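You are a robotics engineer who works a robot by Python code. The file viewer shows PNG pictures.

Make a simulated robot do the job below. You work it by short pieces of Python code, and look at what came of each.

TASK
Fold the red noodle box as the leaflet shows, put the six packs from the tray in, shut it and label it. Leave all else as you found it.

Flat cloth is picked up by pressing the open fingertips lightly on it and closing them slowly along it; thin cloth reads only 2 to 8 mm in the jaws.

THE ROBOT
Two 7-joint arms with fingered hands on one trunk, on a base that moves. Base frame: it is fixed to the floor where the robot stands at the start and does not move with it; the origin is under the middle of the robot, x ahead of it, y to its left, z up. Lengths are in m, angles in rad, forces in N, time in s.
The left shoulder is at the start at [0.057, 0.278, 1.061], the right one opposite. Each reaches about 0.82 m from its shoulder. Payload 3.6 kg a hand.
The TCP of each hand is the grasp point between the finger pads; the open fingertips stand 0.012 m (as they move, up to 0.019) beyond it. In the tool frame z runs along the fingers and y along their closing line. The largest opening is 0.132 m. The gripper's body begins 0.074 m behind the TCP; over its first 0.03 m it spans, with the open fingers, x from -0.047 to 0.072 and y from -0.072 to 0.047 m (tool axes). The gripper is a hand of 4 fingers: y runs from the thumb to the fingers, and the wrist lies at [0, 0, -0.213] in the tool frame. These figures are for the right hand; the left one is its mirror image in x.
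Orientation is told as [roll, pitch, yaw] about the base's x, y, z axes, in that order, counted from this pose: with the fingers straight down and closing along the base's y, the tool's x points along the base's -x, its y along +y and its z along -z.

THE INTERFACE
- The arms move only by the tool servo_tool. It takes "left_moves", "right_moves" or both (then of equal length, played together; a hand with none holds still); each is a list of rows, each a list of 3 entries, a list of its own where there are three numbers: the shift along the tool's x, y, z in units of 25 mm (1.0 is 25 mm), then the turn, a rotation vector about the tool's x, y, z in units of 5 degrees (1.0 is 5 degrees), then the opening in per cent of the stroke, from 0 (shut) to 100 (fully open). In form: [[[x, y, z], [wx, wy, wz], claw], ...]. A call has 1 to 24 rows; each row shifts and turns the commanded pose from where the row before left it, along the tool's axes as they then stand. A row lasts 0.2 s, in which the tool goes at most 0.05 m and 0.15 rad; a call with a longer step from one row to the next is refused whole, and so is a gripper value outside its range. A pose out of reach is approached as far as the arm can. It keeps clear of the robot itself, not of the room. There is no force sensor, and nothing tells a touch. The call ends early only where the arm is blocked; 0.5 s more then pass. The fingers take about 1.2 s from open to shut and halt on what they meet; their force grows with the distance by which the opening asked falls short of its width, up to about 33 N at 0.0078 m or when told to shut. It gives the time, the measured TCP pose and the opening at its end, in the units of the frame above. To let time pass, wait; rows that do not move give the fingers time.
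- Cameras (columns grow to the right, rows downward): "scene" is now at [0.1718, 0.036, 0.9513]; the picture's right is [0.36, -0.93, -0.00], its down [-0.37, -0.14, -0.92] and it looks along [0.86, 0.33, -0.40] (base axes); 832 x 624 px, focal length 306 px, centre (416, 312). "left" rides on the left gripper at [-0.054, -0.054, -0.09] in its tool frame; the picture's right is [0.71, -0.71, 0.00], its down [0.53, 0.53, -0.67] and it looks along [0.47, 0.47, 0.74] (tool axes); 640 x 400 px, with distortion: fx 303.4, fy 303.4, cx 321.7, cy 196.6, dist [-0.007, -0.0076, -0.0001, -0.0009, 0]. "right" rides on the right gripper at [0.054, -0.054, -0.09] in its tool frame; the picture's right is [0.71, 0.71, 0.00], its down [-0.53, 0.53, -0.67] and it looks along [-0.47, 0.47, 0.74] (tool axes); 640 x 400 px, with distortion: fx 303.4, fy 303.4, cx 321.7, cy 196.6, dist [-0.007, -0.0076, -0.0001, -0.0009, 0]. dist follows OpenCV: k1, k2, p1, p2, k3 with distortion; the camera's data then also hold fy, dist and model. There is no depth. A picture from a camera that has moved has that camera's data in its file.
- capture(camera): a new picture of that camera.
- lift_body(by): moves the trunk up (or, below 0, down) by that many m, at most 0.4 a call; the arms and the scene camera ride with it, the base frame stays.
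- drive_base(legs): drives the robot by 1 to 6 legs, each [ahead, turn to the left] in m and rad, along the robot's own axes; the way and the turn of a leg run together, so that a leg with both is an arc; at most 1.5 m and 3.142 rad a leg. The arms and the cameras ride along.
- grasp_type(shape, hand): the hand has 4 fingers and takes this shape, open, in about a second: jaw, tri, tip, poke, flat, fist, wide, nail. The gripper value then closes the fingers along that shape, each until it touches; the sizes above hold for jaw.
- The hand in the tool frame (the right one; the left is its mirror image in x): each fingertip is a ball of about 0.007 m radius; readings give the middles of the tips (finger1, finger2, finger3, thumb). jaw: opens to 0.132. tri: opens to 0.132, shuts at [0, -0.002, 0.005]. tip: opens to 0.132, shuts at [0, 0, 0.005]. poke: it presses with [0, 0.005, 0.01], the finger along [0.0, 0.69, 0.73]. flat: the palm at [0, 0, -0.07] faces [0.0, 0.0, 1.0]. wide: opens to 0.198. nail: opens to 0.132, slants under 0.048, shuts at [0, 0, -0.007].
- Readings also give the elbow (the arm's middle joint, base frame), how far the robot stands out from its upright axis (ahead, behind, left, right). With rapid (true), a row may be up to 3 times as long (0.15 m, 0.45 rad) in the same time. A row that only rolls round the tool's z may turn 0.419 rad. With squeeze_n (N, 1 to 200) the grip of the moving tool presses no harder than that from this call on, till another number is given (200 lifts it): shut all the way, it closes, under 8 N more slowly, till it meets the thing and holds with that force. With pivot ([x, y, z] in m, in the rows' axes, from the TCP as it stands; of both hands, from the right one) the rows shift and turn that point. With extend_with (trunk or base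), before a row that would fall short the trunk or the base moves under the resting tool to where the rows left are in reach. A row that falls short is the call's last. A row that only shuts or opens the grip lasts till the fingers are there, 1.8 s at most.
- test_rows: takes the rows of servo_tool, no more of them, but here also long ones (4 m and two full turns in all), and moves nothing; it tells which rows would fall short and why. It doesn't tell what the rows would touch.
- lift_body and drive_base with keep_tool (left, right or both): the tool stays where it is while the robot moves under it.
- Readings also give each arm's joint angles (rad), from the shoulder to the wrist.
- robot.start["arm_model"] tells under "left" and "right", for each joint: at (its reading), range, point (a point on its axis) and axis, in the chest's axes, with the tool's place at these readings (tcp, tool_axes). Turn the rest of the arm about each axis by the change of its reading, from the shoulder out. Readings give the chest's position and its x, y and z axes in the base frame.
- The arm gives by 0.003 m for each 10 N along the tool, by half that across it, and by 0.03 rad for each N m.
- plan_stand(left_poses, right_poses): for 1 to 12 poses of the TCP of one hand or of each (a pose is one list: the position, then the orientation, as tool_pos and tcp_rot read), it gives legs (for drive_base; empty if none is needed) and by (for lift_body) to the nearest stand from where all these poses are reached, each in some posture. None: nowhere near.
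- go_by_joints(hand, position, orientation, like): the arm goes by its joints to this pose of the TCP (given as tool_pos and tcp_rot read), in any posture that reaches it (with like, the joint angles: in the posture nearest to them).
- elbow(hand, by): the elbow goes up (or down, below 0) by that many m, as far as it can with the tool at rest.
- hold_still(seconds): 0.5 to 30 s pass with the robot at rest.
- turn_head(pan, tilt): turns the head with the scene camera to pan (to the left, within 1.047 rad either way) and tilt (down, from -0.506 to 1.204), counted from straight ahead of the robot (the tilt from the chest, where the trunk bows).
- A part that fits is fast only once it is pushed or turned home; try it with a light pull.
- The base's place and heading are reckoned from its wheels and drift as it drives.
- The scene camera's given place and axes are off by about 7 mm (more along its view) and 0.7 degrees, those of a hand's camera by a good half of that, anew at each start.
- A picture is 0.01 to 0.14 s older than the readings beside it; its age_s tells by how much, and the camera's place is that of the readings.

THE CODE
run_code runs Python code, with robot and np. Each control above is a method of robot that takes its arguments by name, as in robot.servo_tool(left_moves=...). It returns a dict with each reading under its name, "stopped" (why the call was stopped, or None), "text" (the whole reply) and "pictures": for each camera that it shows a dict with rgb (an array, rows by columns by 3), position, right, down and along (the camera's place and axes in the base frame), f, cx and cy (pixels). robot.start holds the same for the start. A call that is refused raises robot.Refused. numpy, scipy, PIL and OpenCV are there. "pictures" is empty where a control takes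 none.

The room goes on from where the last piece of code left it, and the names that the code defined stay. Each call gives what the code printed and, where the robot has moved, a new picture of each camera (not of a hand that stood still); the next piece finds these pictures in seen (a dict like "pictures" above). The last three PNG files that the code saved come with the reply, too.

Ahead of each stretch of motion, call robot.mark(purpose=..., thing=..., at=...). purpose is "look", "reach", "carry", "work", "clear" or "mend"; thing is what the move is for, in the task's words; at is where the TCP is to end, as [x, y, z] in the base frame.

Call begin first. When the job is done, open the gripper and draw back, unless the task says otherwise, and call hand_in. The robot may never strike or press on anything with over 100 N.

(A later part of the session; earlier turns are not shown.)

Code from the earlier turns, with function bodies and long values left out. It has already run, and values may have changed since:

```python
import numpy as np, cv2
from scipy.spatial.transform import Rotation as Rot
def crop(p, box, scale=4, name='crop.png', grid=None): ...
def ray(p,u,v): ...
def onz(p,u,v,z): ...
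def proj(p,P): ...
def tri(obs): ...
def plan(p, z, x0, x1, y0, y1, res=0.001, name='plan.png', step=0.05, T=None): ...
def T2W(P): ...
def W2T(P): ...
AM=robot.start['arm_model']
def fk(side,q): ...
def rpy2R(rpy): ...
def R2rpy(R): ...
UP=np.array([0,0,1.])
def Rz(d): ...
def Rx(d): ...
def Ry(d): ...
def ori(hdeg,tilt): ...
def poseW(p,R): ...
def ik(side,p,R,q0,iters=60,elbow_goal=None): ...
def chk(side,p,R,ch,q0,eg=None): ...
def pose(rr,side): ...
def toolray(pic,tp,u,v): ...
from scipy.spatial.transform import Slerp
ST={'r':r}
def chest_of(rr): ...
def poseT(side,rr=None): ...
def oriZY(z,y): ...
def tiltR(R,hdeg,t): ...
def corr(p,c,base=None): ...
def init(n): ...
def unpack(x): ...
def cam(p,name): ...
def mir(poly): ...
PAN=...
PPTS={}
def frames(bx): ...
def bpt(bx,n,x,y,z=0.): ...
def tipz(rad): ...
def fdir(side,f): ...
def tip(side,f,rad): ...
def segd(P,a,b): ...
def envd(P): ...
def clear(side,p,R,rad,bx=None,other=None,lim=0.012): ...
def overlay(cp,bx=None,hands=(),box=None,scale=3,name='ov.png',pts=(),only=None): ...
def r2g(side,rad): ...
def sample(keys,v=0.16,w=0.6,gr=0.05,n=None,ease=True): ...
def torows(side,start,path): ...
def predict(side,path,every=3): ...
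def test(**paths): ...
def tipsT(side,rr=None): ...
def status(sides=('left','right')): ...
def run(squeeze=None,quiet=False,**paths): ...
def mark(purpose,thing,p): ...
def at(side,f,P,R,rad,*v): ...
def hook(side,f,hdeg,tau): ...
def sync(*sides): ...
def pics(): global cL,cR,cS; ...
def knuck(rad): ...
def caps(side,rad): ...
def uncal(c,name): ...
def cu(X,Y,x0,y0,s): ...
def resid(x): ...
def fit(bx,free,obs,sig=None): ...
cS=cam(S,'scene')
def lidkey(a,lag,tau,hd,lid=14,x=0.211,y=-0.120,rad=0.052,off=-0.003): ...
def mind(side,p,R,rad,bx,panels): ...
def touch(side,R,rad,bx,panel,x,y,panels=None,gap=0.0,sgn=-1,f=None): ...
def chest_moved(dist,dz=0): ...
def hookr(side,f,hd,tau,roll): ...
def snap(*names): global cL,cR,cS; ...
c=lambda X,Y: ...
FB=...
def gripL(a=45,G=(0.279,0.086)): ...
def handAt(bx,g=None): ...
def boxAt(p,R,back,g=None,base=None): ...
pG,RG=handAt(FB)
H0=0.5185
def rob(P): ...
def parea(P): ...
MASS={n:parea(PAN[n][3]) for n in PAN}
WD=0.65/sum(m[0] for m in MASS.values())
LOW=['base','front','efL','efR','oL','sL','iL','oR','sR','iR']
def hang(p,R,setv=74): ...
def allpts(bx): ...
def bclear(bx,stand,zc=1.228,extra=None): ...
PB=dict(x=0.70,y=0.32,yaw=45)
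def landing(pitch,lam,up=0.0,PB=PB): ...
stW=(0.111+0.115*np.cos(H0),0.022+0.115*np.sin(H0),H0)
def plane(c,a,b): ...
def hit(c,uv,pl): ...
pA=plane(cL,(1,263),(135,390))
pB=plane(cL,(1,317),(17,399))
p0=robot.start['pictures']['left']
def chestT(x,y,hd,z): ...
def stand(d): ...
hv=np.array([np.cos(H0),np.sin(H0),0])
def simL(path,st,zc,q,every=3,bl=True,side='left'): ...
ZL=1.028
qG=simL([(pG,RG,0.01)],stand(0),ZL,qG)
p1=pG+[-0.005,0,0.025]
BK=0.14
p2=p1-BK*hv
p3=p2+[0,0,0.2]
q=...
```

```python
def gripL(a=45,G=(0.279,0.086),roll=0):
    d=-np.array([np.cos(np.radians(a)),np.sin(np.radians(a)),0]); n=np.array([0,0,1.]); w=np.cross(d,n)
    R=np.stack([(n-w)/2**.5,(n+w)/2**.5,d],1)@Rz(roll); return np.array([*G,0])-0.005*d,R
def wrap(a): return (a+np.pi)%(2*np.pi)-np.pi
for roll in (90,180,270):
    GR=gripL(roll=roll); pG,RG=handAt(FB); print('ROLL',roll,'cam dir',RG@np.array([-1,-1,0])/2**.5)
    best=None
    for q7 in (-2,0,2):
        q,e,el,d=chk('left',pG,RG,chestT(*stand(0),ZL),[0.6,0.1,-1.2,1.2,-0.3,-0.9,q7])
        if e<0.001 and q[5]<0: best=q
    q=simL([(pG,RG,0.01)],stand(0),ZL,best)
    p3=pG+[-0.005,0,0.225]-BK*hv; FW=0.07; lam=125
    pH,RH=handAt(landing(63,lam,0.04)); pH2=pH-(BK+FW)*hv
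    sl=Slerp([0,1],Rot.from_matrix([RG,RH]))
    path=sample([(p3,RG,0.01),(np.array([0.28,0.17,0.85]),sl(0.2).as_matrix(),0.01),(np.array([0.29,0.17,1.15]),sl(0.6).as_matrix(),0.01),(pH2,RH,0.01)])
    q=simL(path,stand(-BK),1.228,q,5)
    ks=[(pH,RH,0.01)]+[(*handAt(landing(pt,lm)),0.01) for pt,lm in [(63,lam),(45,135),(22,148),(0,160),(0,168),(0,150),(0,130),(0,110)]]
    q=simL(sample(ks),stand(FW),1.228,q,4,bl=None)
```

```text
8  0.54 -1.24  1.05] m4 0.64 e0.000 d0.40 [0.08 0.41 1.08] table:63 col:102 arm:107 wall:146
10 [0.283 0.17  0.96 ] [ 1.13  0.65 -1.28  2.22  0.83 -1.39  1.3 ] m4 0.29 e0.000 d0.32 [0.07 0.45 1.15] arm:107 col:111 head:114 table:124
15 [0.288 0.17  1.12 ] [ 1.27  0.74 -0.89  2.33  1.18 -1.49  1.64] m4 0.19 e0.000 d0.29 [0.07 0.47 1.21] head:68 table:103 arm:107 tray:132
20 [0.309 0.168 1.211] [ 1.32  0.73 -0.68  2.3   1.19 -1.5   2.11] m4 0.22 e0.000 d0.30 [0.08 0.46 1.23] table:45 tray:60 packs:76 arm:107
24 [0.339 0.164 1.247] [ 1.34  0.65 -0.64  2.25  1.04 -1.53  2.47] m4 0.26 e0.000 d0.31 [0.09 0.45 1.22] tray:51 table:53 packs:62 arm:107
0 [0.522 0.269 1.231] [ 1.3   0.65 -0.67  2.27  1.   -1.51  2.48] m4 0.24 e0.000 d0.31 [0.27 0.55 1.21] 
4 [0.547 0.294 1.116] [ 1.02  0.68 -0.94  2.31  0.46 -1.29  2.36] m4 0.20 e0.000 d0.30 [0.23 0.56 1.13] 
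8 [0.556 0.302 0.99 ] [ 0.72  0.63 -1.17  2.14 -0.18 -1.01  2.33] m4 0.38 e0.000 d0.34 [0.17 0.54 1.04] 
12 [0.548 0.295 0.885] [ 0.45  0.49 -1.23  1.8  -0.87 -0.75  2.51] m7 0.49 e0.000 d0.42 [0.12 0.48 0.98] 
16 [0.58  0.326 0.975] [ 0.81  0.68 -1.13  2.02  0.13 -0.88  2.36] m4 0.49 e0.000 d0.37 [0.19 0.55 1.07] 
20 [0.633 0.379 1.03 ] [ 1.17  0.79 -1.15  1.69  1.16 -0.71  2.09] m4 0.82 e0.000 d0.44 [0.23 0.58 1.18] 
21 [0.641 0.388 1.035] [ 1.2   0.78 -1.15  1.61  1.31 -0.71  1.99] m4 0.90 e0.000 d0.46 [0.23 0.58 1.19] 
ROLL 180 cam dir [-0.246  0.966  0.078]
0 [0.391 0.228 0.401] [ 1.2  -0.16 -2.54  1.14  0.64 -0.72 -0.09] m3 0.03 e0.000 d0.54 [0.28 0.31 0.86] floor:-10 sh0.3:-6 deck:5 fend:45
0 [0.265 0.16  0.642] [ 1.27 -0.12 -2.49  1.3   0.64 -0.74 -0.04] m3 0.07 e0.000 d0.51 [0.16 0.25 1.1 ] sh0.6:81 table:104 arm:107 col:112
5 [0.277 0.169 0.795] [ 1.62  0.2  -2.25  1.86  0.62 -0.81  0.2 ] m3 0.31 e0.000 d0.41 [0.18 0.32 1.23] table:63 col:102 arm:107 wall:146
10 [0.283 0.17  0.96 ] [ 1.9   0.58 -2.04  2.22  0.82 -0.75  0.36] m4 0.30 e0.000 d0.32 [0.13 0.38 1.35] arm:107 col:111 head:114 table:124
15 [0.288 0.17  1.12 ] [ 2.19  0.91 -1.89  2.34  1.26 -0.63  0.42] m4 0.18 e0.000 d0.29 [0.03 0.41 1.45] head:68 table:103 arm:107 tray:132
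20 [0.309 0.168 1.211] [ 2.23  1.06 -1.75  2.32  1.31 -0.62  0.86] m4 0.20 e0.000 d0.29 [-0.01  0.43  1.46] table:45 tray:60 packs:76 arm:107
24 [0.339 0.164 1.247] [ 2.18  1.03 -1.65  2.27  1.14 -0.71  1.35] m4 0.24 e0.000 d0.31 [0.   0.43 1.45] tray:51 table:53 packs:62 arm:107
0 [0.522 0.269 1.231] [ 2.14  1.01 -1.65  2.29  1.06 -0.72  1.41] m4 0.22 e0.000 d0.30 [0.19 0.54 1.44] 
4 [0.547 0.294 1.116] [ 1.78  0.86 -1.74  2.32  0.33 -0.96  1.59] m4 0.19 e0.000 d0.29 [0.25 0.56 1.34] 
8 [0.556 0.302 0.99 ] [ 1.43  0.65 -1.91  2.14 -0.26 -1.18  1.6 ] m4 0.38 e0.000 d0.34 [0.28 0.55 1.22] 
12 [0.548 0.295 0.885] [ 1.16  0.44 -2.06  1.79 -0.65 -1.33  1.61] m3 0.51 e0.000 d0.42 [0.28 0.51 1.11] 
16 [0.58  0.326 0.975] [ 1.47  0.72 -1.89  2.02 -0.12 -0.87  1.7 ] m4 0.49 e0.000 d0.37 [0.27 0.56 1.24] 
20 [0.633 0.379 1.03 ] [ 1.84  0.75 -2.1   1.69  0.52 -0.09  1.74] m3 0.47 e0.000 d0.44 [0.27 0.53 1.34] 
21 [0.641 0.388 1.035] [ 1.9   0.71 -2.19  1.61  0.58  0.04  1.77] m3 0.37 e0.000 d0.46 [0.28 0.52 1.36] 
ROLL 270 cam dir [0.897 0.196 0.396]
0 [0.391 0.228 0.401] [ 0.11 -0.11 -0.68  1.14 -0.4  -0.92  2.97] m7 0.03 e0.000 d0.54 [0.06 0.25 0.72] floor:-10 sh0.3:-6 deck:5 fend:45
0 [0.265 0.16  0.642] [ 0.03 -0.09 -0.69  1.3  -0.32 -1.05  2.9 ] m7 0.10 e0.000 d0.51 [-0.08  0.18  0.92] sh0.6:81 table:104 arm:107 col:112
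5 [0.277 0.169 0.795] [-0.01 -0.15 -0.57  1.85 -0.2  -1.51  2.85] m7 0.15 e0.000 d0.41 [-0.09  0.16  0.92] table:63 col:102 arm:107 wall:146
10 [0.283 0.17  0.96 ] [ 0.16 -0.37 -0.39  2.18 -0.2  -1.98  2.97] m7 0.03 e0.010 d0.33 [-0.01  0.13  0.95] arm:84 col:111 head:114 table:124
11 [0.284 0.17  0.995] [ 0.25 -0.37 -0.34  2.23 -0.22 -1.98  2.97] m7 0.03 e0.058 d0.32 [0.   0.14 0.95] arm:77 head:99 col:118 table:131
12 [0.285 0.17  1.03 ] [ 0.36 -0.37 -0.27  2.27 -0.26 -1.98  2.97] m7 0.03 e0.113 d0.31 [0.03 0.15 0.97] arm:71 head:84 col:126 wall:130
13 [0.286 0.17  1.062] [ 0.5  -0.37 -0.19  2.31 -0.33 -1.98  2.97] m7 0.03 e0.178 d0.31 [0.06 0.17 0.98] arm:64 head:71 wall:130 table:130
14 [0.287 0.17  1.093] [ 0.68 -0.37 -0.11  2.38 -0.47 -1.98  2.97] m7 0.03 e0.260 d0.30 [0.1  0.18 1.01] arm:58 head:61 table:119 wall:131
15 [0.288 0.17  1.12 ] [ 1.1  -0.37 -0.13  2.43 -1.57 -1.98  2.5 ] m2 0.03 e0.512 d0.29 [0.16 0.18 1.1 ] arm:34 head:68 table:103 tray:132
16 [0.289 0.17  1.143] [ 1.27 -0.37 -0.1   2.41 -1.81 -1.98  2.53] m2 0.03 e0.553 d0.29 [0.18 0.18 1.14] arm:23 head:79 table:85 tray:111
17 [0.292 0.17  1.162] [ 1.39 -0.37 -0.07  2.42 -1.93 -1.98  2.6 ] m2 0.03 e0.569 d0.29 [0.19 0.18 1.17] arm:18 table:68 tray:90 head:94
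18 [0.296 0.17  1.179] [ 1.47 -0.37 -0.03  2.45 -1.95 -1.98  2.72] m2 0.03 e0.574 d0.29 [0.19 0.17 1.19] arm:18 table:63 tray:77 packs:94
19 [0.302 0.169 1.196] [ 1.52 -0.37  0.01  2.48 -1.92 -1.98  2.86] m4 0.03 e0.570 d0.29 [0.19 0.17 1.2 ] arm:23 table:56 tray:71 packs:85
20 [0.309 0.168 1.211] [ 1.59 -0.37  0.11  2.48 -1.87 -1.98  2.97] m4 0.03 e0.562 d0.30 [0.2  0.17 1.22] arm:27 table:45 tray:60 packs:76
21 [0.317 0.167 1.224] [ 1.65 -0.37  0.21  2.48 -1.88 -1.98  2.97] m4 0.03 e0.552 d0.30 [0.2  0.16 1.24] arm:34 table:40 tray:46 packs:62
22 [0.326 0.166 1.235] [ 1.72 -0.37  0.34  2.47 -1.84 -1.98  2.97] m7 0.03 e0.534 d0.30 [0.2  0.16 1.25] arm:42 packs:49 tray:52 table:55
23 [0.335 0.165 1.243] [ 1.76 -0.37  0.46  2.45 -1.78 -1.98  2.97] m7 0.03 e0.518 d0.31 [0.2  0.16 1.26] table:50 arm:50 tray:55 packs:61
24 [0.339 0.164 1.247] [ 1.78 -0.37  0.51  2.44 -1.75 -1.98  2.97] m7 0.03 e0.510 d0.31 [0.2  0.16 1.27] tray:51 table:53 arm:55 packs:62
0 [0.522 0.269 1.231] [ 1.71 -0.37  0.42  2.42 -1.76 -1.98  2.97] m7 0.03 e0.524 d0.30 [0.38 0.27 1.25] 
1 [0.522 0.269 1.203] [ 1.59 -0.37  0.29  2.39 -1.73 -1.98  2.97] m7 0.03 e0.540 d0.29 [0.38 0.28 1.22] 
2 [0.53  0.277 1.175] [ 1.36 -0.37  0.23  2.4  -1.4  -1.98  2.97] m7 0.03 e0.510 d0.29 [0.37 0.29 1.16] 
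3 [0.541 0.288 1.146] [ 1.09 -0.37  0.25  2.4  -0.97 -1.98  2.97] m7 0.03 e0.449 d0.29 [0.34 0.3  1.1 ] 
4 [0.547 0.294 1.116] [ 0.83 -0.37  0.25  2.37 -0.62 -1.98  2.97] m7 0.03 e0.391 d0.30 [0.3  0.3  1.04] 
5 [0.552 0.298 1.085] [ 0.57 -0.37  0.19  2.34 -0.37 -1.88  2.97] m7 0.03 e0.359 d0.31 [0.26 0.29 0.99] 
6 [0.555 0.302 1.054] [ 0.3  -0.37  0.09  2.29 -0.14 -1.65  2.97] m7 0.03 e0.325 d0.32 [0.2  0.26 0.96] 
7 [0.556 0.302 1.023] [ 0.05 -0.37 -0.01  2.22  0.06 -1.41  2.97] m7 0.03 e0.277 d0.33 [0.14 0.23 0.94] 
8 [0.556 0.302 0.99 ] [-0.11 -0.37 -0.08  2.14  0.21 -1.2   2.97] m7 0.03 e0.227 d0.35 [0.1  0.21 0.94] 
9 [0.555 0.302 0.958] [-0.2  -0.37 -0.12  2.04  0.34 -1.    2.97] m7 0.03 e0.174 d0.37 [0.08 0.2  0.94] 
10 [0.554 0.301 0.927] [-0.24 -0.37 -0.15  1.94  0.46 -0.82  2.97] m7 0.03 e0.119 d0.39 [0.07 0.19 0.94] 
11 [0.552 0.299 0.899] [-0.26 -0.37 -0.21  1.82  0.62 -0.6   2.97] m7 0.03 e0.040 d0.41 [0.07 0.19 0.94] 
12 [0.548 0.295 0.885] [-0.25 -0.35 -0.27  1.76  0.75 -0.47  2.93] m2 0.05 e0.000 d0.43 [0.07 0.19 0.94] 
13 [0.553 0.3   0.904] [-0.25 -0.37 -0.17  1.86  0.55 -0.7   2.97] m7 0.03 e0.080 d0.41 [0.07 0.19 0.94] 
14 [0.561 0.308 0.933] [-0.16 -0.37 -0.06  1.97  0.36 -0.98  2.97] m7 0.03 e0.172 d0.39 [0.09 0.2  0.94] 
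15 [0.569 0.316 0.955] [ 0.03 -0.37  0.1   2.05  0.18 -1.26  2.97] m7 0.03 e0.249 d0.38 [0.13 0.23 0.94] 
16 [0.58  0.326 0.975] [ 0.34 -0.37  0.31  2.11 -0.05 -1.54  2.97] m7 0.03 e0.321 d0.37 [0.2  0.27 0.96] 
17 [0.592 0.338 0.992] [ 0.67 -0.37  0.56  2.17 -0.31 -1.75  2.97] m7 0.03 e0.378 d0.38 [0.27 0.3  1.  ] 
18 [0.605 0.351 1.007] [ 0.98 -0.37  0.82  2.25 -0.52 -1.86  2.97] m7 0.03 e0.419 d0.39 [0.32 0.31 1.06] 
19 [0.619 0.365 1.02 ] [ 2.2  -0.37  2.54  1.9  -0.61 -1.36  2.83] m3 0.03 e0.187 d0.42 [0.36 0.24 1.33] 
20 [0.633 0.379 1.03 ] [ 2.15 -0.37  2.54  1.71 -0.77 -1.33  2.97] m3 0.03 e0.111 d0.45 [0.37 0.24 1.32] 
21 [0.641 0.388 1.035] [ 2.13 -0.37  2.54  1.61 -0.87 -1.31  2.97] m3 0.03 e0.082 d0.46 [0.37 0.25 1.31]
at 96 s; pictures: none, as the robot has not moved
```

```python
PB=dict(x=0.69,y=0.315,yaw=45)
def BP(bx,x,y,z=0.): return bpt(bx,'base',x,y,z)
def BR(bx): return Rz(bx['yaw'])
def holdR(bx,x=0.045,y=-0.08,tilt=22,hd=0,roll=45):
    R=tiltR(ori(bx['yaw']+roll,0),bx['yaw']+hd,tilt); return touch('right',R,0.014,bx,'base',x,y,sgn=1,f=['f1','f2','f3','th'])
b0=dict(PB,back=85)
for FW in (0.07,0.10):
  for roll in (45,135,225,315):
    p,R,g=holdR(b0,roll=roll); q=np.array(ST['r']['right_joint angles']); out=None
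    for q0_ in ([1.5,.5,-1.5,1.2,0,.5,0],[1.5,.5,-1.,1.2,-1,1.2,0],[1.5,.5,-1.,1.2,2,-1.2,0]):
        q,e,el,d=chk('right',p,R,chestT(*stand(FW),1.228),q0_); print(FW,roll,q.round(2),'%.3f %.2f'%(e,d),el)
    print('  cam',BR(b0).T@R@np.array([1,-1,0])/2**.5,[clear('right',p,R,g,dict(b0,front=a)).replace('t/base','') for a in (120,150)])
print(poseT('right'))
```

```text
0.07 45 [ 1.53  0.24 -2.12  0.76  1.99 -0.62 -0.27] 0.000 0.58 [0.596 0.017 1.204]
0.07 45 [ 1.26  0.29 -1.37  0.76 -1.91  0.93  2.89] 0.000 0.58 [ 0.601 -0.016  1.145]
0.07 45 [ 1.3   0.3  -1.47  0.76  1.32 -0.89 -0.24] 0.000 0.58 [ 0.603 -0.013  1.154]
  cam [-0.927  0.    -0.375] ['th:0 f1:0 f1t/table:2 tht/table:2 f3:7 f2:7 thm/base:8', 'th:0 f1:0 f1t/table:2 tht/table:2 f3:7 f2:7 thm/base:8']
0.07 135 [ 1.64  0.13 -2.54  0.75 -0.54  0.49  1.08] 0.000 0.58 [0.577 0.044 1.223]
0.07 135 [ 1.36  0.3  -1.64  0.76 -1.67  0.82  1.35] 0.000 0.58 [ 0.604 -0.008  1.168]
0.07 135 [ 1.29  0.3  -1.45  0.76  1.3  -0.9  -1.81] 0.000 0.58 [ 0.603 -0.014  1.152]
  cam [-0. -1. -0.] ['f1:0 f2:0 f1t/table:2 f2t/table:2 th:7 f3:7 f1m/base:8', 'f1:0 f2:0 f1t/table:2 f2t/table:2 th:7 f3:7 f1m/base:8']
0.07 225 [ 1.58  0.2  -2.32  0.75 -0.88  0.55 -0.35] 0.000 0.58 [0.588 0.03  1.215]
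0.07 225 [ 1.32  0.3  -1.52  0.76 -1.77  0.87 -0.23] 0.000 0.58 [ 0.604 -0.012  1.158]
0.07 225 [ 1.21  0.28 -1.22  0.76  1.1  -0.99  2.86] 0.000 0.58 [ 0.597 -0.018  1.131]
  cam [ 0.927 -0.     0.375] ['cam/lid:-14 f2:0 f3:0 f2t/table:2 f3t/table:2 f1:7 th:7', 'cam/lid:-14 f2:0 f3:0 f2t/table:2 f3t/table:2 f1:7 th:7']
0.07 315 [ 1.54  0.23 -2.16  0.75 -1.11  0.61 -1.85] 0.000 0.58 [0.595 0.019 1.206]
0.07 315 [ 1.3   0.3  -1.48  0.76 -1.81  0.89 -1.8 ] 0.000 0.58 [ 0.603 -0.013  1.154]
0.07 315 [ 1.31  0.3  -1.52  0.76  1.36 -0.87  1.34] 0.000 0.58 [ 0.603 -0.012  1.158]
  cam [0. 1. 0.] ['f3:0 th:0 f3t/table:2 tht/table:2 f2:7 f1:7 f3m/base:8', 'f3:0 th:0 f3t/table:2 tht/table:2 f2:7 f1:7 f3m/base:8']
0.1 45 [ 1.59  0.32 -2.15  1.02  1.79 -0.56 -0.  ] 0.000 0.55 [0.635 0.018 1.23 ]
0.1 45 [ 1.09  0.35 -1.1   1.02 -2.23  1.11  2.97] 0.001 0.55 [ 0.63  -0.037  1.108]
0.1 45 [ 1.29  0.41 -1.52  1.02  1.23 -0.9  -0.03] 0.000 0.55 [ 0.646 -0.027  1.161]
  cam [-0.927  0.    -0.375] ['th:0 f1:0 f1t/table:2 tht/table:2 f3:7 f2:7 thm/base:8', 'th:0 f1:0 f1t/table:2 tht/table:2 f3:7 f2:7 thm/base:8']
0.1 135 [ 1.73  0.18 -2.54  1.01 -0.73  0.36  1.31] 0.000 0.55 [0.607 0.056 1.256]
0.1 135 [ 1.36  0.41 -1.66  1.02 -1.8   0.83  1.57] 0.000 0.55 [ 0.647 -0.019  1.179]
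0.1 135 [ 1.28  0.41 -1.48  1.02  1.2  -0.92 -1.61] 0.000 0.55 [ 0.645 -0.028  1.157]
  cam [-0. -1. -0.] ['f1:0 f2:0 f1t/table:2 f2t/table:2 th:7 f3:7 f1m/base:8', 'f1:0 f2:0 f1t/table:2 f2t/table:2 th:7 f3:7 f1m/base:8']
0.1 225 [ 1.7   0.22 -2.44  1.01 -0.92  0.4  -0.16] 0.000 0.55 [0.615 0.046 1.251]
0.1 225 [ 1.32  0.41 -1.57  1.02 -1.87  0.88 -0.02] 0.000 0.55 [ 0.647 -0.024  1.168]
0.1 225 [ 1.09  0.35 -1.09  1.02  0.91 -1.11  2.97] 0.000 0.55 [ 0.629 -0.037  1.108]
  cam [ 0.927 -0.     0.375] ['cam/lid:-14 f2:0 f3:0 f2t/table:2 f3t/table:2 f1:7 th:7', 'cam/lid:-14 f2:0 f3:0 f2t/table:2 f3t/table:2 f1:7 th:7']
0.1 315 [ 1.62  0.3  -2.23  1.01 -1.24  0.51 -1.6 ] 0.000 0.55 [0.63  0.026 1.238]
0.1 315 [ 1.29  0.41 -1.51  1.02 -1.92  0.91 -1.61] 0.000 0.55 [ 0.646 -0.027  1.16 ]
0.1 315 [ 1.3   0.41 -1.54  1.02  1.24 -0.89  1.54] 0.000 0.55 [ 0.646 -0.026  1.164]
  cam [0. 1. 0.] ['f3:0 th:0 f3t/table:2 tht/table:2 f2:7 f1:7 f3m/base:8', 'f3:0 th:0 f3t/table:2 tht/table:2 f2:7 f1:7 f3m/base:8']
(array([0.6  , 0.286, 0.891]), array([[-0.752,  0.657, -0.054],
       [ 0.478,  0.6  ,  0.641],
       [ 0.454,  0.456, -0.766]]))
at 96 s; pictures: none, as the robot has not moved
```

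```python
def clr(side,p,R,rad,bx=None,other=None,lim=0.012,skip=(),n=5):
    res={}; F=frames(bx) if bx else {}
    for nm,a,b,rr in caps(side,rad):
        a=p+R@a; b=p+R@b
        for k,(Rn,tn) in F.items():
            if k in skip: continue
            d=segd(PPTS[k]@Rn.T+tn,a,b).min()-rr-0.001
            if d<lim and d<res.get(k,(1,))[0]: res[k]=(d,nm)
        S=np.linspace(a,b,6)
        for k,d in envd(S).items():
            d=d.min()-rr-(0.01 if k=='wall' else 0)
            if k not in skip and d<lim+(0.03 if k=='wall' else 0) and d<res.get(k,(1,))[0]: res[k]=(d,nm)
        if other:
            os_,op,oR,orad=other[:4]
            for n2,a2,b2,r2 in caps(os_,orad):
                d=segd(S,op+oR@a2,op+oR@b2).min()-rr-r2
                if d<lim+0.02 and d<res.get('other',(1,))[0]: res['other']=(d,nm+'-'+n2)
    return ' '.join('%s/%s:%.0f'%(v[1],k,v[0]*1000) for k,v in sorted(res.items(),key=lambda kv:kv[1][0])[:n])
HR=holdR(b0,roll=135); OT=('right',*HR)
print([clr('right',*HR,dict(b0,front=a),skip=('base','table')) for a in (90,120,150,170)])
def keysB(b0,f,hd=10,tau=68,yb=0.088,rad=0.052):
    R=hook('left',f,hd,tau); ks=[]
    for a in (0,20,45,70,95,120,145,170):
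        b=dict(b0,front=a); ks.append((touch('left',R,rad,b,'front',-0.131,yb,f=f,panels=['front']),b))
    return ks
for f in ('f2','f3'):
    ks=keysB(b0,f); print(f,'cam',ks[0][0][1]@np.array([-1,-1,0])/2**.5)
    for k,b in ks: print(b['front'],k[0],clr('left',*k,b,OT))
def keysC(b0,R,rho=0.05,z=0.016):
    ks=[]
    for a in (-15,10,35,60,85,110,135,155,170):
        rad=0.0765+0.002-rho*np.sin(np.radians(a)); y=0.1158+rho*np.cos(np.radians(a)); e=max(0,min(170,a+10))
        b=dict(b0,efL=e,ebL=e); ks.append((at('left',['f1','f2','f3','th'],BP(b0,0,y,z),R,rad),b))
    return ks
b1=dict(b0,front=86)
for hd in (0,90,180,270):
    R=tiltR(ori(45+hd,0),-45,10); print(hd,'cam',BR(b0).T@R@np.array([-1,-1,0])/2**.5)
    for k,b in keysC(b1,R): print('  ',b['efL'],k[0],round(k[2],3),clr('left',*k,b,OT))
```

```text
['f3t/back:11', 'f3t/back:11', 'f1p/front:10 f3t/back:11', 'f3t/back:11']
f2 cam [0.138 0.742 0.656]
0 [0.55  0.287 0.832] f3t/table:-12 f1m/efL:-9 f3t/front:0 f1t/oL:3 f1t/base:4
20 [0.535 0.273 0.844] f1p/efL:-7 f1t/front:-0 f3t/table:2
45 [0.523 0.261 0.876] f1t/efL:-1 f1t/front:-0
70 [0.569 0.306 0.939] f2t/front:0
95 [0.585 0.322 0.946] f2t/front:0
120 [0.601 0.339 0.943] f2t/front:0
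145 [0.616 0.353 0.93 ] f2t/front:0
170 [0.625 0.362 0.91 ] f2t/front:0 f2t/base:9 f2m/efL:11 f2t/table:11
f3 cam [ 0.384 -0.65   0.656]
0 [0.55  0.287 0.832] tht/table:-12 f2m/efL:-9 tht/front:0 f2t/oL:3 f2t/base:4
20 [0.535 0.273 0.844] f2p/efL:-7 f2t/front:-0 tht/table:2
45 [0.523 0.261 0.876] f2t/efL:-1 f2t/front:-0
70 [0.569 0.306 0.939] f3t/front:0
95 [0.585 0.322 0.946] f3t/front:0
120 [0.601 0.339 0.943] f3t/front:0
145 [0.616 0.353 0.93 ] f3t/front:0
170 [0.625 0.362 0.91 ] f3t/front:0 f3t/base:9 f3m/efL:11 f3t/table:11
0 cam [-0.707 -0.696  0.123]
   0 [0.575 0.43  0.851] 0.091 f3t/iL:-9 f2m/ebL:-8 thm/efL:-8 f2t/table:8 tht/oL:12
   20 [0.573 0.432 0.862] 0.07 f2p/ebL:-8 thp/efL:-7 f3t/iL:-6 f2t/oL:6 f2t/table:8
   45 [0.579 0.426 0.862] 0.05 f3t/iL:-2 f2t/ebL:-1 tht/efL:-0 f3t/sL:5 f2t/oL:6
   70 [0.59  0.415 0.862] 0.035 f2t/ebL:-1 tht/efL:-1 f3t/oL:0 f3t/table:2 f3t/sL:5
   95 [0.604 0.401 0.862] 0.029 f2t/ebL:-1 tht/efL:-1 f3t/oL:1 f3t/table:3 f2t/base:6
   120 [0.62  0.385 0.862] 0.032 thp/efL:-5 f2p/ebL:-5 f3t/oL:1 f3t/table:3 f3t/base:5
   145 [0.633 0.372 0.862] 0.043 thp/efL:-8 f2p/ebL:-7 f3t/oL:-1 f3t/base:-0 f3t/table:1
   165 [0.64  0.365 0.862] 0.057 tht/efL:-5 f2t/ebL:-4 f3t/oL:-3 f3t/table:-2 f3t/base:0
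   170 [0.642 0.363 0.862] 0.07 f2t/ebL:-9 tht/efL:-9 f3t/oL:-5 f3t/table:-4 tht/front:-2
90 cam [ 0.707 -0.696  0.123]
   0 [0.575 0.43  0.851] 0.091 f2t/iL:-9 f1m/ebL:-8 f3m/efL:-8 cam/dL:6 f1t/table:8
   20 [0.573 0.432 0.862] 0.07 f1p/ebL:-8 f3p/efL:-7 f2t/iL:-6 f1t/oL:6 cam/dL:7
   45 [0.579 0.426 0.862] 0.05 f2t/iL:-2 f1t/ebL:-1 f3t/efL:-0 f2t/sL:5 f1t/oL:6
   70 [0.59  0.415 0.862] 0.035 f1t/ebL:-1 f3t/efL:-1 f2t/oL:0 f2t/table:2 f2t/sL:5
   95 [0.604 0.401 0.862] 0.029 f1t/ebL:-1 f3t/efL:-1 f2t/oL:1 f2t/table:3 f1t/base:6
   120 [0.62  0.385 0.862] 0.032 f3p/efL:-5 f1p/ebL:-5 f2t/oL:1 f2t/table:3 f2t/base:5
   145 [0.633 0.372 0.862] 0.043 f3p/efL:-8 f1p/ebL:-7 f2t/oL:-1 f2t/base:-0 f2t/table:1
   165 [0.64  0.365 0.862] 0.057 f3t/efL:-5 f1t/ebL:-4 f2t/oL:-3 f2t/table:-2 f2t/base:0
   170 [0.642 0.363 0.862] 0.07 f1t/ebL:-9 f3t/efL:-9 f2t/oL:-5 f2t/table:-4 f3t/front:-2
180 cam [ 0.707  0.696 -0.123]
   0 [0.575 0.43  0.851] 0.091 f1t/iL:-9 thm/ebL:-8 f2m/efL:-8 tht/table:8 f2t/oL:12
   20 [0.573 0.432 0.862] 0.07 thp/ebL:-8 f2p/efL:-7 f1t/iL:-6 tht/oL:6 tht/table:8
   45 [0.579 0.426 0.862] 0.05 f1t/iL:-2 tht/ebL:-1 f2t/efL:-0 f1t/sL:5 tht/oL:6
   70 [0.59  0.415 0.862] 0.035 tht/ebL:-1 f2t/efL:-1 f1t/oL:0 f1t/table:2 f1t/sL:5
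   95 [0.604 0.401 0.862] 0.029 tht/ebL:-1 f2t/efL:-1 f1t/oL:1 f1t/table:3 tht/base:6
   120 [0.62  0.385 0.862] 0.032 f2p/efL:-5 thp/ebL:-5 f1t/oL:1 f1t/table:3 f1t/base:5
   145 [0.633 0.372 0.862] 0.043 f2p/efL:-8 thp/ebL:-7 f1t/oL:-1 f1t/base:-0 f1t/table:1
   165 [0.64  0.365 0.862] 0.057 f2t/efL:-5 tht/ebL:-4 f1t/oL:-3 f1t/table:-2 f1t/base:0
   170 [0.642 0.363 0.862] 0.07 tht/ebL:-9 f2t/efL:-9 f1t/oL:-5 f1t/table:-4 f2t/front:-2
270 cam [-0.707  0.696 -0.123]
   0 [0.575 0.43  0.851] 0.091 tht/iL:-9 f3m/ebL:-8 f1m/efL:-8 f3t/table:8 f1t/oL:12
   20 [0.573 0.432 0.862] 0.07 f3p/ebL:-8 f1p/efL:-7 tht/iL:-6 f3t/oL:6 f3t/table:8
   45 [0.579 0.426 0.862] 0.05 tht/iL:-2 f3t/ebL:-1 f1t/efL:-0 tht/sL:5 f3t/oL:6
   70 [0.59  0.415 0.862] 0.035 f3t/ebL:-1 f1t/efL:-1 tht/oL:0 tht/table:2 tht/sL:5
   95 [0.604 0.401 0.862] 0.029 f3t/ebL:-1 f1t/efL:-1 tht/oL:1 tht/table:3 f3t/base:6
   120 [0.62  0.385 0.862] 0.032 f1p/efL:-5 f3p/ebL:-5 tht/oL:1 tht/table:3 tht/base:5
   145 [0.633 0.372 0.862] 0.043 f1p/efL:-8 f3p/ebL:-7 tht/oL:-1 tht/base:-0 tht/table:1
   165 [0.64  0.365 0.862] 0.057 f1t/efL:-5 f3t/ebL:-4 tht/oL:-3 tht/table:-2 tht/base:0
   170 [0.642 0.363 0.862] 0.07 f3t/ebL:-9 f1t/efL:-9 tht/oL:-5 tht/table:-4 f1t/front:-2
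at 96 s; pictures: none, as the robot has not moved
```

```python
ALL=['f1','f2','f3','th']
def keysB(b0,f,hd=10,tau=68,yb=0.088,rad=0.052,xs=-0.131):
    R=hook('left',f,hd,tau)
    return [(at('left',f,bpt(dict(b0,front=a),'front',xs,yb,-0.0085),R,rad),dict(b0,front=a)) for a in (0,20,45,70,95,120,145,170)]
def keysC(b0,R,rho=0.05,z=0.02):
    ks=[]
    for a in (-20,10,35,60,85,110,135,155):
        rad=0.0765+0.002-rho*np.sin(np.radians(a)); y=0.1158+rho*np.cos(np.radians(a)); e=max(0,min(170,a+10))
        ks.append((at('left',ALL,BP(b0,0,y,z),R,rad),dict(b0,efL=e,ebL=e)))
    return ks
def pairR(side,hd,tilt,k):
    "two fingers on top (inner pair), two below; k picks one of the four rolls"
    return ori(hd,tilt)@Rz(45+90*k)
def upper(side,R): return sorted(ALL,key=lambda f:-(R@fdir(side,f))@np.cross(np.cross(R[:,2],UP),R[:,2]))[:2]
GR=gripL(roll=90); pG,RG=handAt(FB)
FW=0.09; lam=125
pH,RH=handAt(landing(63,lam,0.04,PB))
for q0_ in ([0.88,0.1,-1.94,1.15,0.33,-0.94,0.94],[0.5,0.2,-1.3,1.15,-0.1,-1.0,1.1]):
    q,e,el,d=chk('left',pG,RG,chestT(*stand(0),ZL),q0_); print('G',q,el)
    p3=pG+[-0.005,0,0.225]-BK*hv; pH2=pH-(BK+FW)*hv; sl=Slerp([0,1],Rot.from_matrix([RG,RH]))
    q=simL(sample([(p3,RG,0.01),(np.array([0.28,0.17,0.85]),sl(0.2).as_matrix(),0.01),(np.array([0.29,0.16,1.15]),sl(0.6).as_matrix(),0.01),(pH2,RH,0.01)]),stand(-BK),1.228,q,8)
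    ks=[(pH,RH,0.01)]+[(*handAt(landing(pt,lm,0,PB)),0.01) for pt,lm in [(63,lam),(45,135),(22,148),(0,160),(0,168),(0,150),(0,130),(0,112)]]
    q=simL(sample(ks),stand(FW),1.228,q,6,bl=None)
    for f in ALL:
        R=hook('left',f,10,68); print(f,round(np.degrees(Rot.from_matrix(ks[-1][1].T@R).magnitude())),(R@np.array([-1,-1,0])/2**.5).round(2),end='; ')
    f=min(ALL,key=lambda f:Rot.from_matrix(ks[-1][1].T@hook('left',f,10,68)).magnitude()); print(f)
    kb=[k for k,b in keysB(b0,f)]
    print('B'); q=simL(sample([ks[-1],(kb[0][0]+[-0.06,0,0.05],kb[0][1],0.05)]+kb),stand(FW),1.228,q,6,bl=None)
    Rc=min([ori(45+90*k,0) for k in range(4)],key=lambda R:Rot.from_matrix(kb[-1][1].T@R).magnitude()); print('C cam',BR(b0).T@Rc@np.array([-1,-1,0])/2**.5)
    kc=[k for k,b in keysC(b1,Rc)]
    q=simL(sample([kb[-1],(kc[0][0]+[0,0,0.08],Rc,0.09)]+kc),stand(FW),1.228,q,6,bl=None)
    k=min(range(4),key=lambda k:Rot.from_matrix(Rc.T@pairR('left',0,75,k)).magnitude()); print('D',k,pairR('left',0,75,k)@np.array([-1,-1,0])/2**.5)
    kd=[(BP(b0,-0.035,0.225,-0.045),pairR('left',0,75,k),0.04),(BP(b0,-0.02,0.2,0.05),pairR('left',-15,60,k),0.04),(BP(b0,0,0.15,0.1),pairR('left',-40,38,k),0.04),(BP(b0,0,0.1,0.07),pairR('left',-45,28,k),0.045),(BP(b0,0,0.115,0.035),pairR('left',-45,8,k),0.015)]
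    q=simL(sample([kc[-1],(kc[-1][0]+[-0.05,0.02,0.1],Rc,0.05),(kd[0][0]+[-0.09,0,0.02],kd[0][1],0.04)]+kd),stand(FW),1.228,q,4,bl=None)
```

```text
G [ 0.877  0.104 -1.939  1.151  0.337 -0.944  0.941] [0.211 0.374 0.798]
0 [0.265 0.16  0.642] [ 0.9   0.17 -1.92  1.32  0.4  -1.    0.95] m2 0.57 e0.000 d0.51 [0.08 0.32 1.02] sh0.6:81 table:104 arm:107 col:112
8 [0.282 0.17  0.89 ] [ 1.16  0.59 -1.52  2.1   0.71 -1.28  1.24] m4 0.41 e0.000 d0.35 [0.08 0.44 1.14] table:101 col:103 arm:107 wall:136
16 [0.289 0.16  1.143] [ 1.38  0.78 -0.93  2.33  1.23 -1.42  1.78] m4 0.19 e0.000 d0.29 [0.07 0.47 1.24] head:76 table:85 arm:107 tray:110
24 [0.312 0.15  1.247] [ 1.42  0.72 -0.72  2.35  1.08 -1.5   2.62] m4 0.17 e0.000 d0.29 [0.09 0.45 1.26] table:66 tray:71 packs:77 arm:107
0 [0.512 0.264 1.231] [ 1.39  0.71 -0.74  2.37  1.03 -1.49  2.63] m4 0.14 e0.000 d0.28 [0.28 0.57 1.24] 
6 [0.545 0.297 1.057] [ 0.97  0.72 -1.21  2.35  0.09 -1.23  2.49] m4 0.16 e0.000 d0.29 [0.23 0.58 1.11] 
12 [0.538 0.29  0.884] [ 0.57  0.54 -1.46  1.86 -0.92 -0.97  2.65] m7 0.35 e0.000 d0.41 [0.16 0.52 1.  ] 
18 [0.591 0.343 1.003] [ 1.04  0.81 -1.24  2.06  0.45 -0.83  2.52] m4 0.46 e0.000 d0.36 [0.22 0.59 1.14] 
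21 [0.626 0.378 1.032] [ 1.28  0.87 -1.31  1.81  1.13 -0.62  2.27] m4 0.71 e0.000 d0.42 [0.24 0.6  1.21] 
f1 177 [-0.38  0.65 -0.66]; f2 98 [0.14 0.74 0.66]; f3 35 [ 0.38 -0.65  0.66]; th 92 [-0.14 -0.74 -0.66]; f3
B
0 [0.6   0.365 1.025] [ 1.21  0.9  -1.29  1.96  0.88 -0.69  2.49] m7 0.52 e0.000 d0.38 [0.22 0.61 1.2 ] 
6 [0.492 0.287 0.927] [ 0.61  0.53 -1.44  2.2  -0.53 -1.42  2.97] m7 0.03 e0.000 d0.32 [0.17 0.51 1.  ] 
12 [0.605 0.342 0.941] [ 0.72  0.5  -1.2   1.91 -0.28 -1.13  2.89] m7 0.11 e0.000 d0.39 [0.21 0.52 1.03] 
14 [0.625 0.363 0.909] [ 0.71  0.49 -1.2   1.75 -0.32 -0.99  2.94] m7 0.06 e0.000 d0.43 [0.21 0.52 1.02] 
C cam [ 0.707 -0.707  0.   ]
0 [0.621 0.368 0.912] [ 0.73  0.5  -1.19  1.78 -0.23 -1.03  2.91] m7 0.09 e0.000 d0.42 [0.21 0.52 1.03] 
6 [0.585 0.417 0.93 ] [ 0.91  0.54 -0.96  1.76  0.62 -1.48  2.79] m7 0.21 e0.000 d0.43 [0.25 0.54 1.08] 
12 [0.575 0.43  0.893] [ 1.01  0.39 -0.87  1.26  1.   -1.67  2.71] m7 0.29 e0.000 d0.52 [0.3  0.51 1.09] 
18 [0.579 0.426 0.866] [ 1.    0.35 -0.9   1.18  0.97 -1.61  2.69] m7 0.32 e0.000 d0.53 [0.3  0.5  1.09] 
24 [0.64  0.365 0.866] [ 1.17  0.07 -0.91  0.75  0.96 -1.5   2.62] m7 0.38 e0.000 d0.58 [0.36 0.42 1.11] 
D 2 [0.259 0.    0.966]
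0 [0.633 0.368 0.885] [ 1.16  0.13 -0.9   0.87  0.97 -1.57  2.67] m7 0.34 e0.000 d0.57 [0.35 0.43 1.12] 
4 [0.578 0.389 0.964] [ 1.06  0.39 -0.81  1.47  1.01 -1.78  2.87] m7 0.13 e0.000 d0.48 [0.3  0.51 1.11] 
8 [0.499 0.419 0.917] [ 0.58  0.73 -0.79  2.1   0.63 -1.37  2.97] m7 0.03 e0.000 d0.35 [0.14 0.57 1.04] 
12 [0.431 0.444 0.846] [-0.02  0.82 -0.68  2.1   0.06 -0.55  2.97] m7 0.03 e0.000 d0.35 [-0.03  0.52  1.  ] 
16 [0.461 0.449 0.802] [-0.11  0.53 -0.55  1.71 -0.19 -0.02  2.94] m7 0.06 e0.000 d0.44 [-0.02  0.44  0.95] 
20 [0.53  0.444 0.878] [ 0.45  0.89 -0.96  1.87  0.31 -0.36  2.97] m7 0.03 e0.000 d0.40 [0.08 0.58 1.05] 
24 [0.566 0.43  0.935] [ 1.45  0.96 -1.87  1.76  1.5  -0.17  2.38] m7 0.63 e0.000 d0.43 [0.23 0.61 1.26] 
28 [0.619 0.386 0.902] [ 1.51  0.58 -1.81  1.32  1.94 -0.66  1.9 ] m3 0.75 e0.000 d0.51 [0.32 0.53 1.24] 
31 [0.609 0.396 0.876] [ 1.56  0.42 -1.91  1.16  1.94 -0.87  1.96] m3 0.65 e0.000 d0.53 [0.35 0.49 1.24] 
G [ 0.621  0.15  -1.543  1.155  0.114 -1.01   0.595] [0.151 0.37  0.758]
0 [0.265 0.16  0.642] [ 0.61  0.22 -1.53  1.32  0.19 -1.1   0.58] m2 0.62 e0.000 d0.51 [0.02 0.32 0.97] sh0.6:81 table:104 arm:107 col:112
8 [0.282 0.17  0.89 ] [ 0.72  0.47 -1.09  2.1   0.55 -1.58  0.83] m4 0.42 e0.000 d0.35 [0.02 0.4  1.02] table:101 col:103 arm:107 wall:136
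16 [0.289 0.16  1.143] [ 1.01  0.33 -0.5   2.31  0.99 -1.98  1.5 ] m6 0.03 e0.000 d0.30 [0.1  0.39 1.1 ] head:76 table:85 arm:96 tray:110
24 [0.312 0.15  1.247] [ 1.16  0.25 -0.37  2.33  0.83 -1.98  2.29] m6 0.03 e0.000 d0.29 [0.14 0.36 1.13] table:66 tray:71 packs:77 arm:80
0 [0.512 0.264 1.231] [ 1.11  0.25 -0.4   2.35  0.8  -1.95  2.28] m6 0.06 e0.000 d0.29 [0.33 0.48 1.12] 
6 [0.545 0.297 1.057] [ 0.6   0.48 -0.85  2.34  0.11 -1.28  2.  ] m4 0.17 e0.000 d0.29 [0.19 0.51 1.01] 
12 [0.538 0.29  0.884] [ 0.14  0.37 -0.97  1.85 -0.9  -0.54  2.18] m4 0.66 e0.000 d0.41 [0.07 0.43 0.93] 
18 [0.591 0.343 1.003] [ 0.7   0.6  -0.81  2.05  0.52 -1.04  2.05] m4 0.47 e0.000 d0.36 [0.19 0.55 1.04] 
21 [0.626 0.378 1.032] [ 0.87  0.63 -0.72  1.79  1.01 -1.06  1.95] m4 0.72 e0.000 d0.42 [0.23 0.56 1.09] 
f1 177 [-0.38  0.65 -0.66]; f2 98 [0.14 0.74 0.66]; f3 35 [ 0.38 -0.65  0.66]; th 92 [-0.14 -0.74 -0.66]; f3
B
0 [0.6   0.365 1.025] [ 0.8   0.65 -0.74  1.94  0.87 -1.07  2.08] m4 0.57 e0.000 d0.39 [0.21 0.56 1.07] 
6 [0.492 0.287 0.927] [ 0.22  0.4  -1.11  2.19 -0.59 -1.18  2.58] m4 0.32 e0.000 d0.33 [0.09 0.45 0.94] 
12 [0.605 0.342 0.941] [ 0.49  0.36 -0.94  1.9  -0.31 -1.04  2.56] m7 0.44 e0.000 d0.40 [0.18 0.47 0.97] 
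14 [0.625 0.363 0.909] [ 0.49  0.36 -0.93  1.75 -0.33 -0.9   2.6 ] m7 0.40 e0.000 d0.43 [0.18 0.47 0.97] 
C cam [ 0.707 -0.707  0.   ]
0 [0.621 0.368 0.912] [ 0.51  0.37 -0.92  1.78 -0.25 -0.96  2.58] m7 0.42 e0.000 d0.42 [0.18 0.47 0.98] 
6 [0.585 0.417 0.93 ] [ 0.71  0.34 -0.67  1.75  0.39 -1.63  2.52] m6 0.38 e0.000 d0.43 [0.24 0.49 1.02] 
12 [0.575 0.43  0.893] [ 0.87  0.21 -0.53  1.25  0.64 -1.85  2.53] m6 0.16 e0.000 d0.52 [0.29 0.46 1.05] 
18 [0.579 0.426 0.866] [ 0.86  0.18 -0.55  1.18  0.61 -1.78  2.52] m6 0.23 e0.000 d0.53 [0.29 0.45 1.04] 
24 [0.64  0.365 0.866] [ 1.08 -0.03 -0.57  0.74  0.59 -1.61  2.51] m2 0.37 e0.000 d0.58 [0.35 0.39 1.09] 
D 2 [0.259 0.    0.966]
0 [0.633 0.368 0.885] [ 1.05  0.01 -0.56  0.87  0.6  -1.69  2.54] m6 0.31 e0.000 d0.57 [0.35 0.4  1.09] 
4 [0.578 0.389 0.964] [ 0.92  0.21 -0.53  1.47  0.7  -1.97  2.7 ] m6 0.04 e0.000 d0.49 [0.3  0.46 1.06] 
8 [0.499 0.419 0.917] [ 0.39  0.47 -0.51  2.09  0.5  -1.56  2.68] m7 0.32 e0.000 d0.35 [0.14 0.5  0.98] 
12 [0.431 0.444 0.846] [-0.16  0.61 -0.46  2.09  0.33 -0.6   2.5 ] m4 0.42 e0.000 d0.35 [-0.04  0.46  0.97] 
16 [0.461 0.449 0.802] [-0.11  0.52 -0.54  1.71  0.31 -0.02  2.43] m7 0.57 e0.000 d0.44 [-0.02  0.44  0.95] 
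20 [0.53  0.444 0.878] [ 0.31  0.77 -0.74  1.86  0.59 -0.44  2.55] m7 0.46 e0.000 d0.41 [0.07 0.55 1.01] 
24 [0.566 0.43  0.935] [ 0.89  0.92 -1.08  1.76  1.32 -0.69  2.17] m4 0.75 e0.000 d0.43 [0.17 0.61 1.13] 
28 [0.619 0.386 0.902] [ 1.17  0.57 -1.24  1.32  1.46 -1.03  1.97] m2 0.97 e0.000 d0.51 [0.29 0.54 1.15] 
31 [0.609 0.396 0.876] [ 1.26  0.44 -1.36  1.16  1.43 -1.21  2.01] m6 0.80 e0.000 d0.53 [0.32 0.51 1.16]
at 96 s; pictures: none, as the robot has not moved
```

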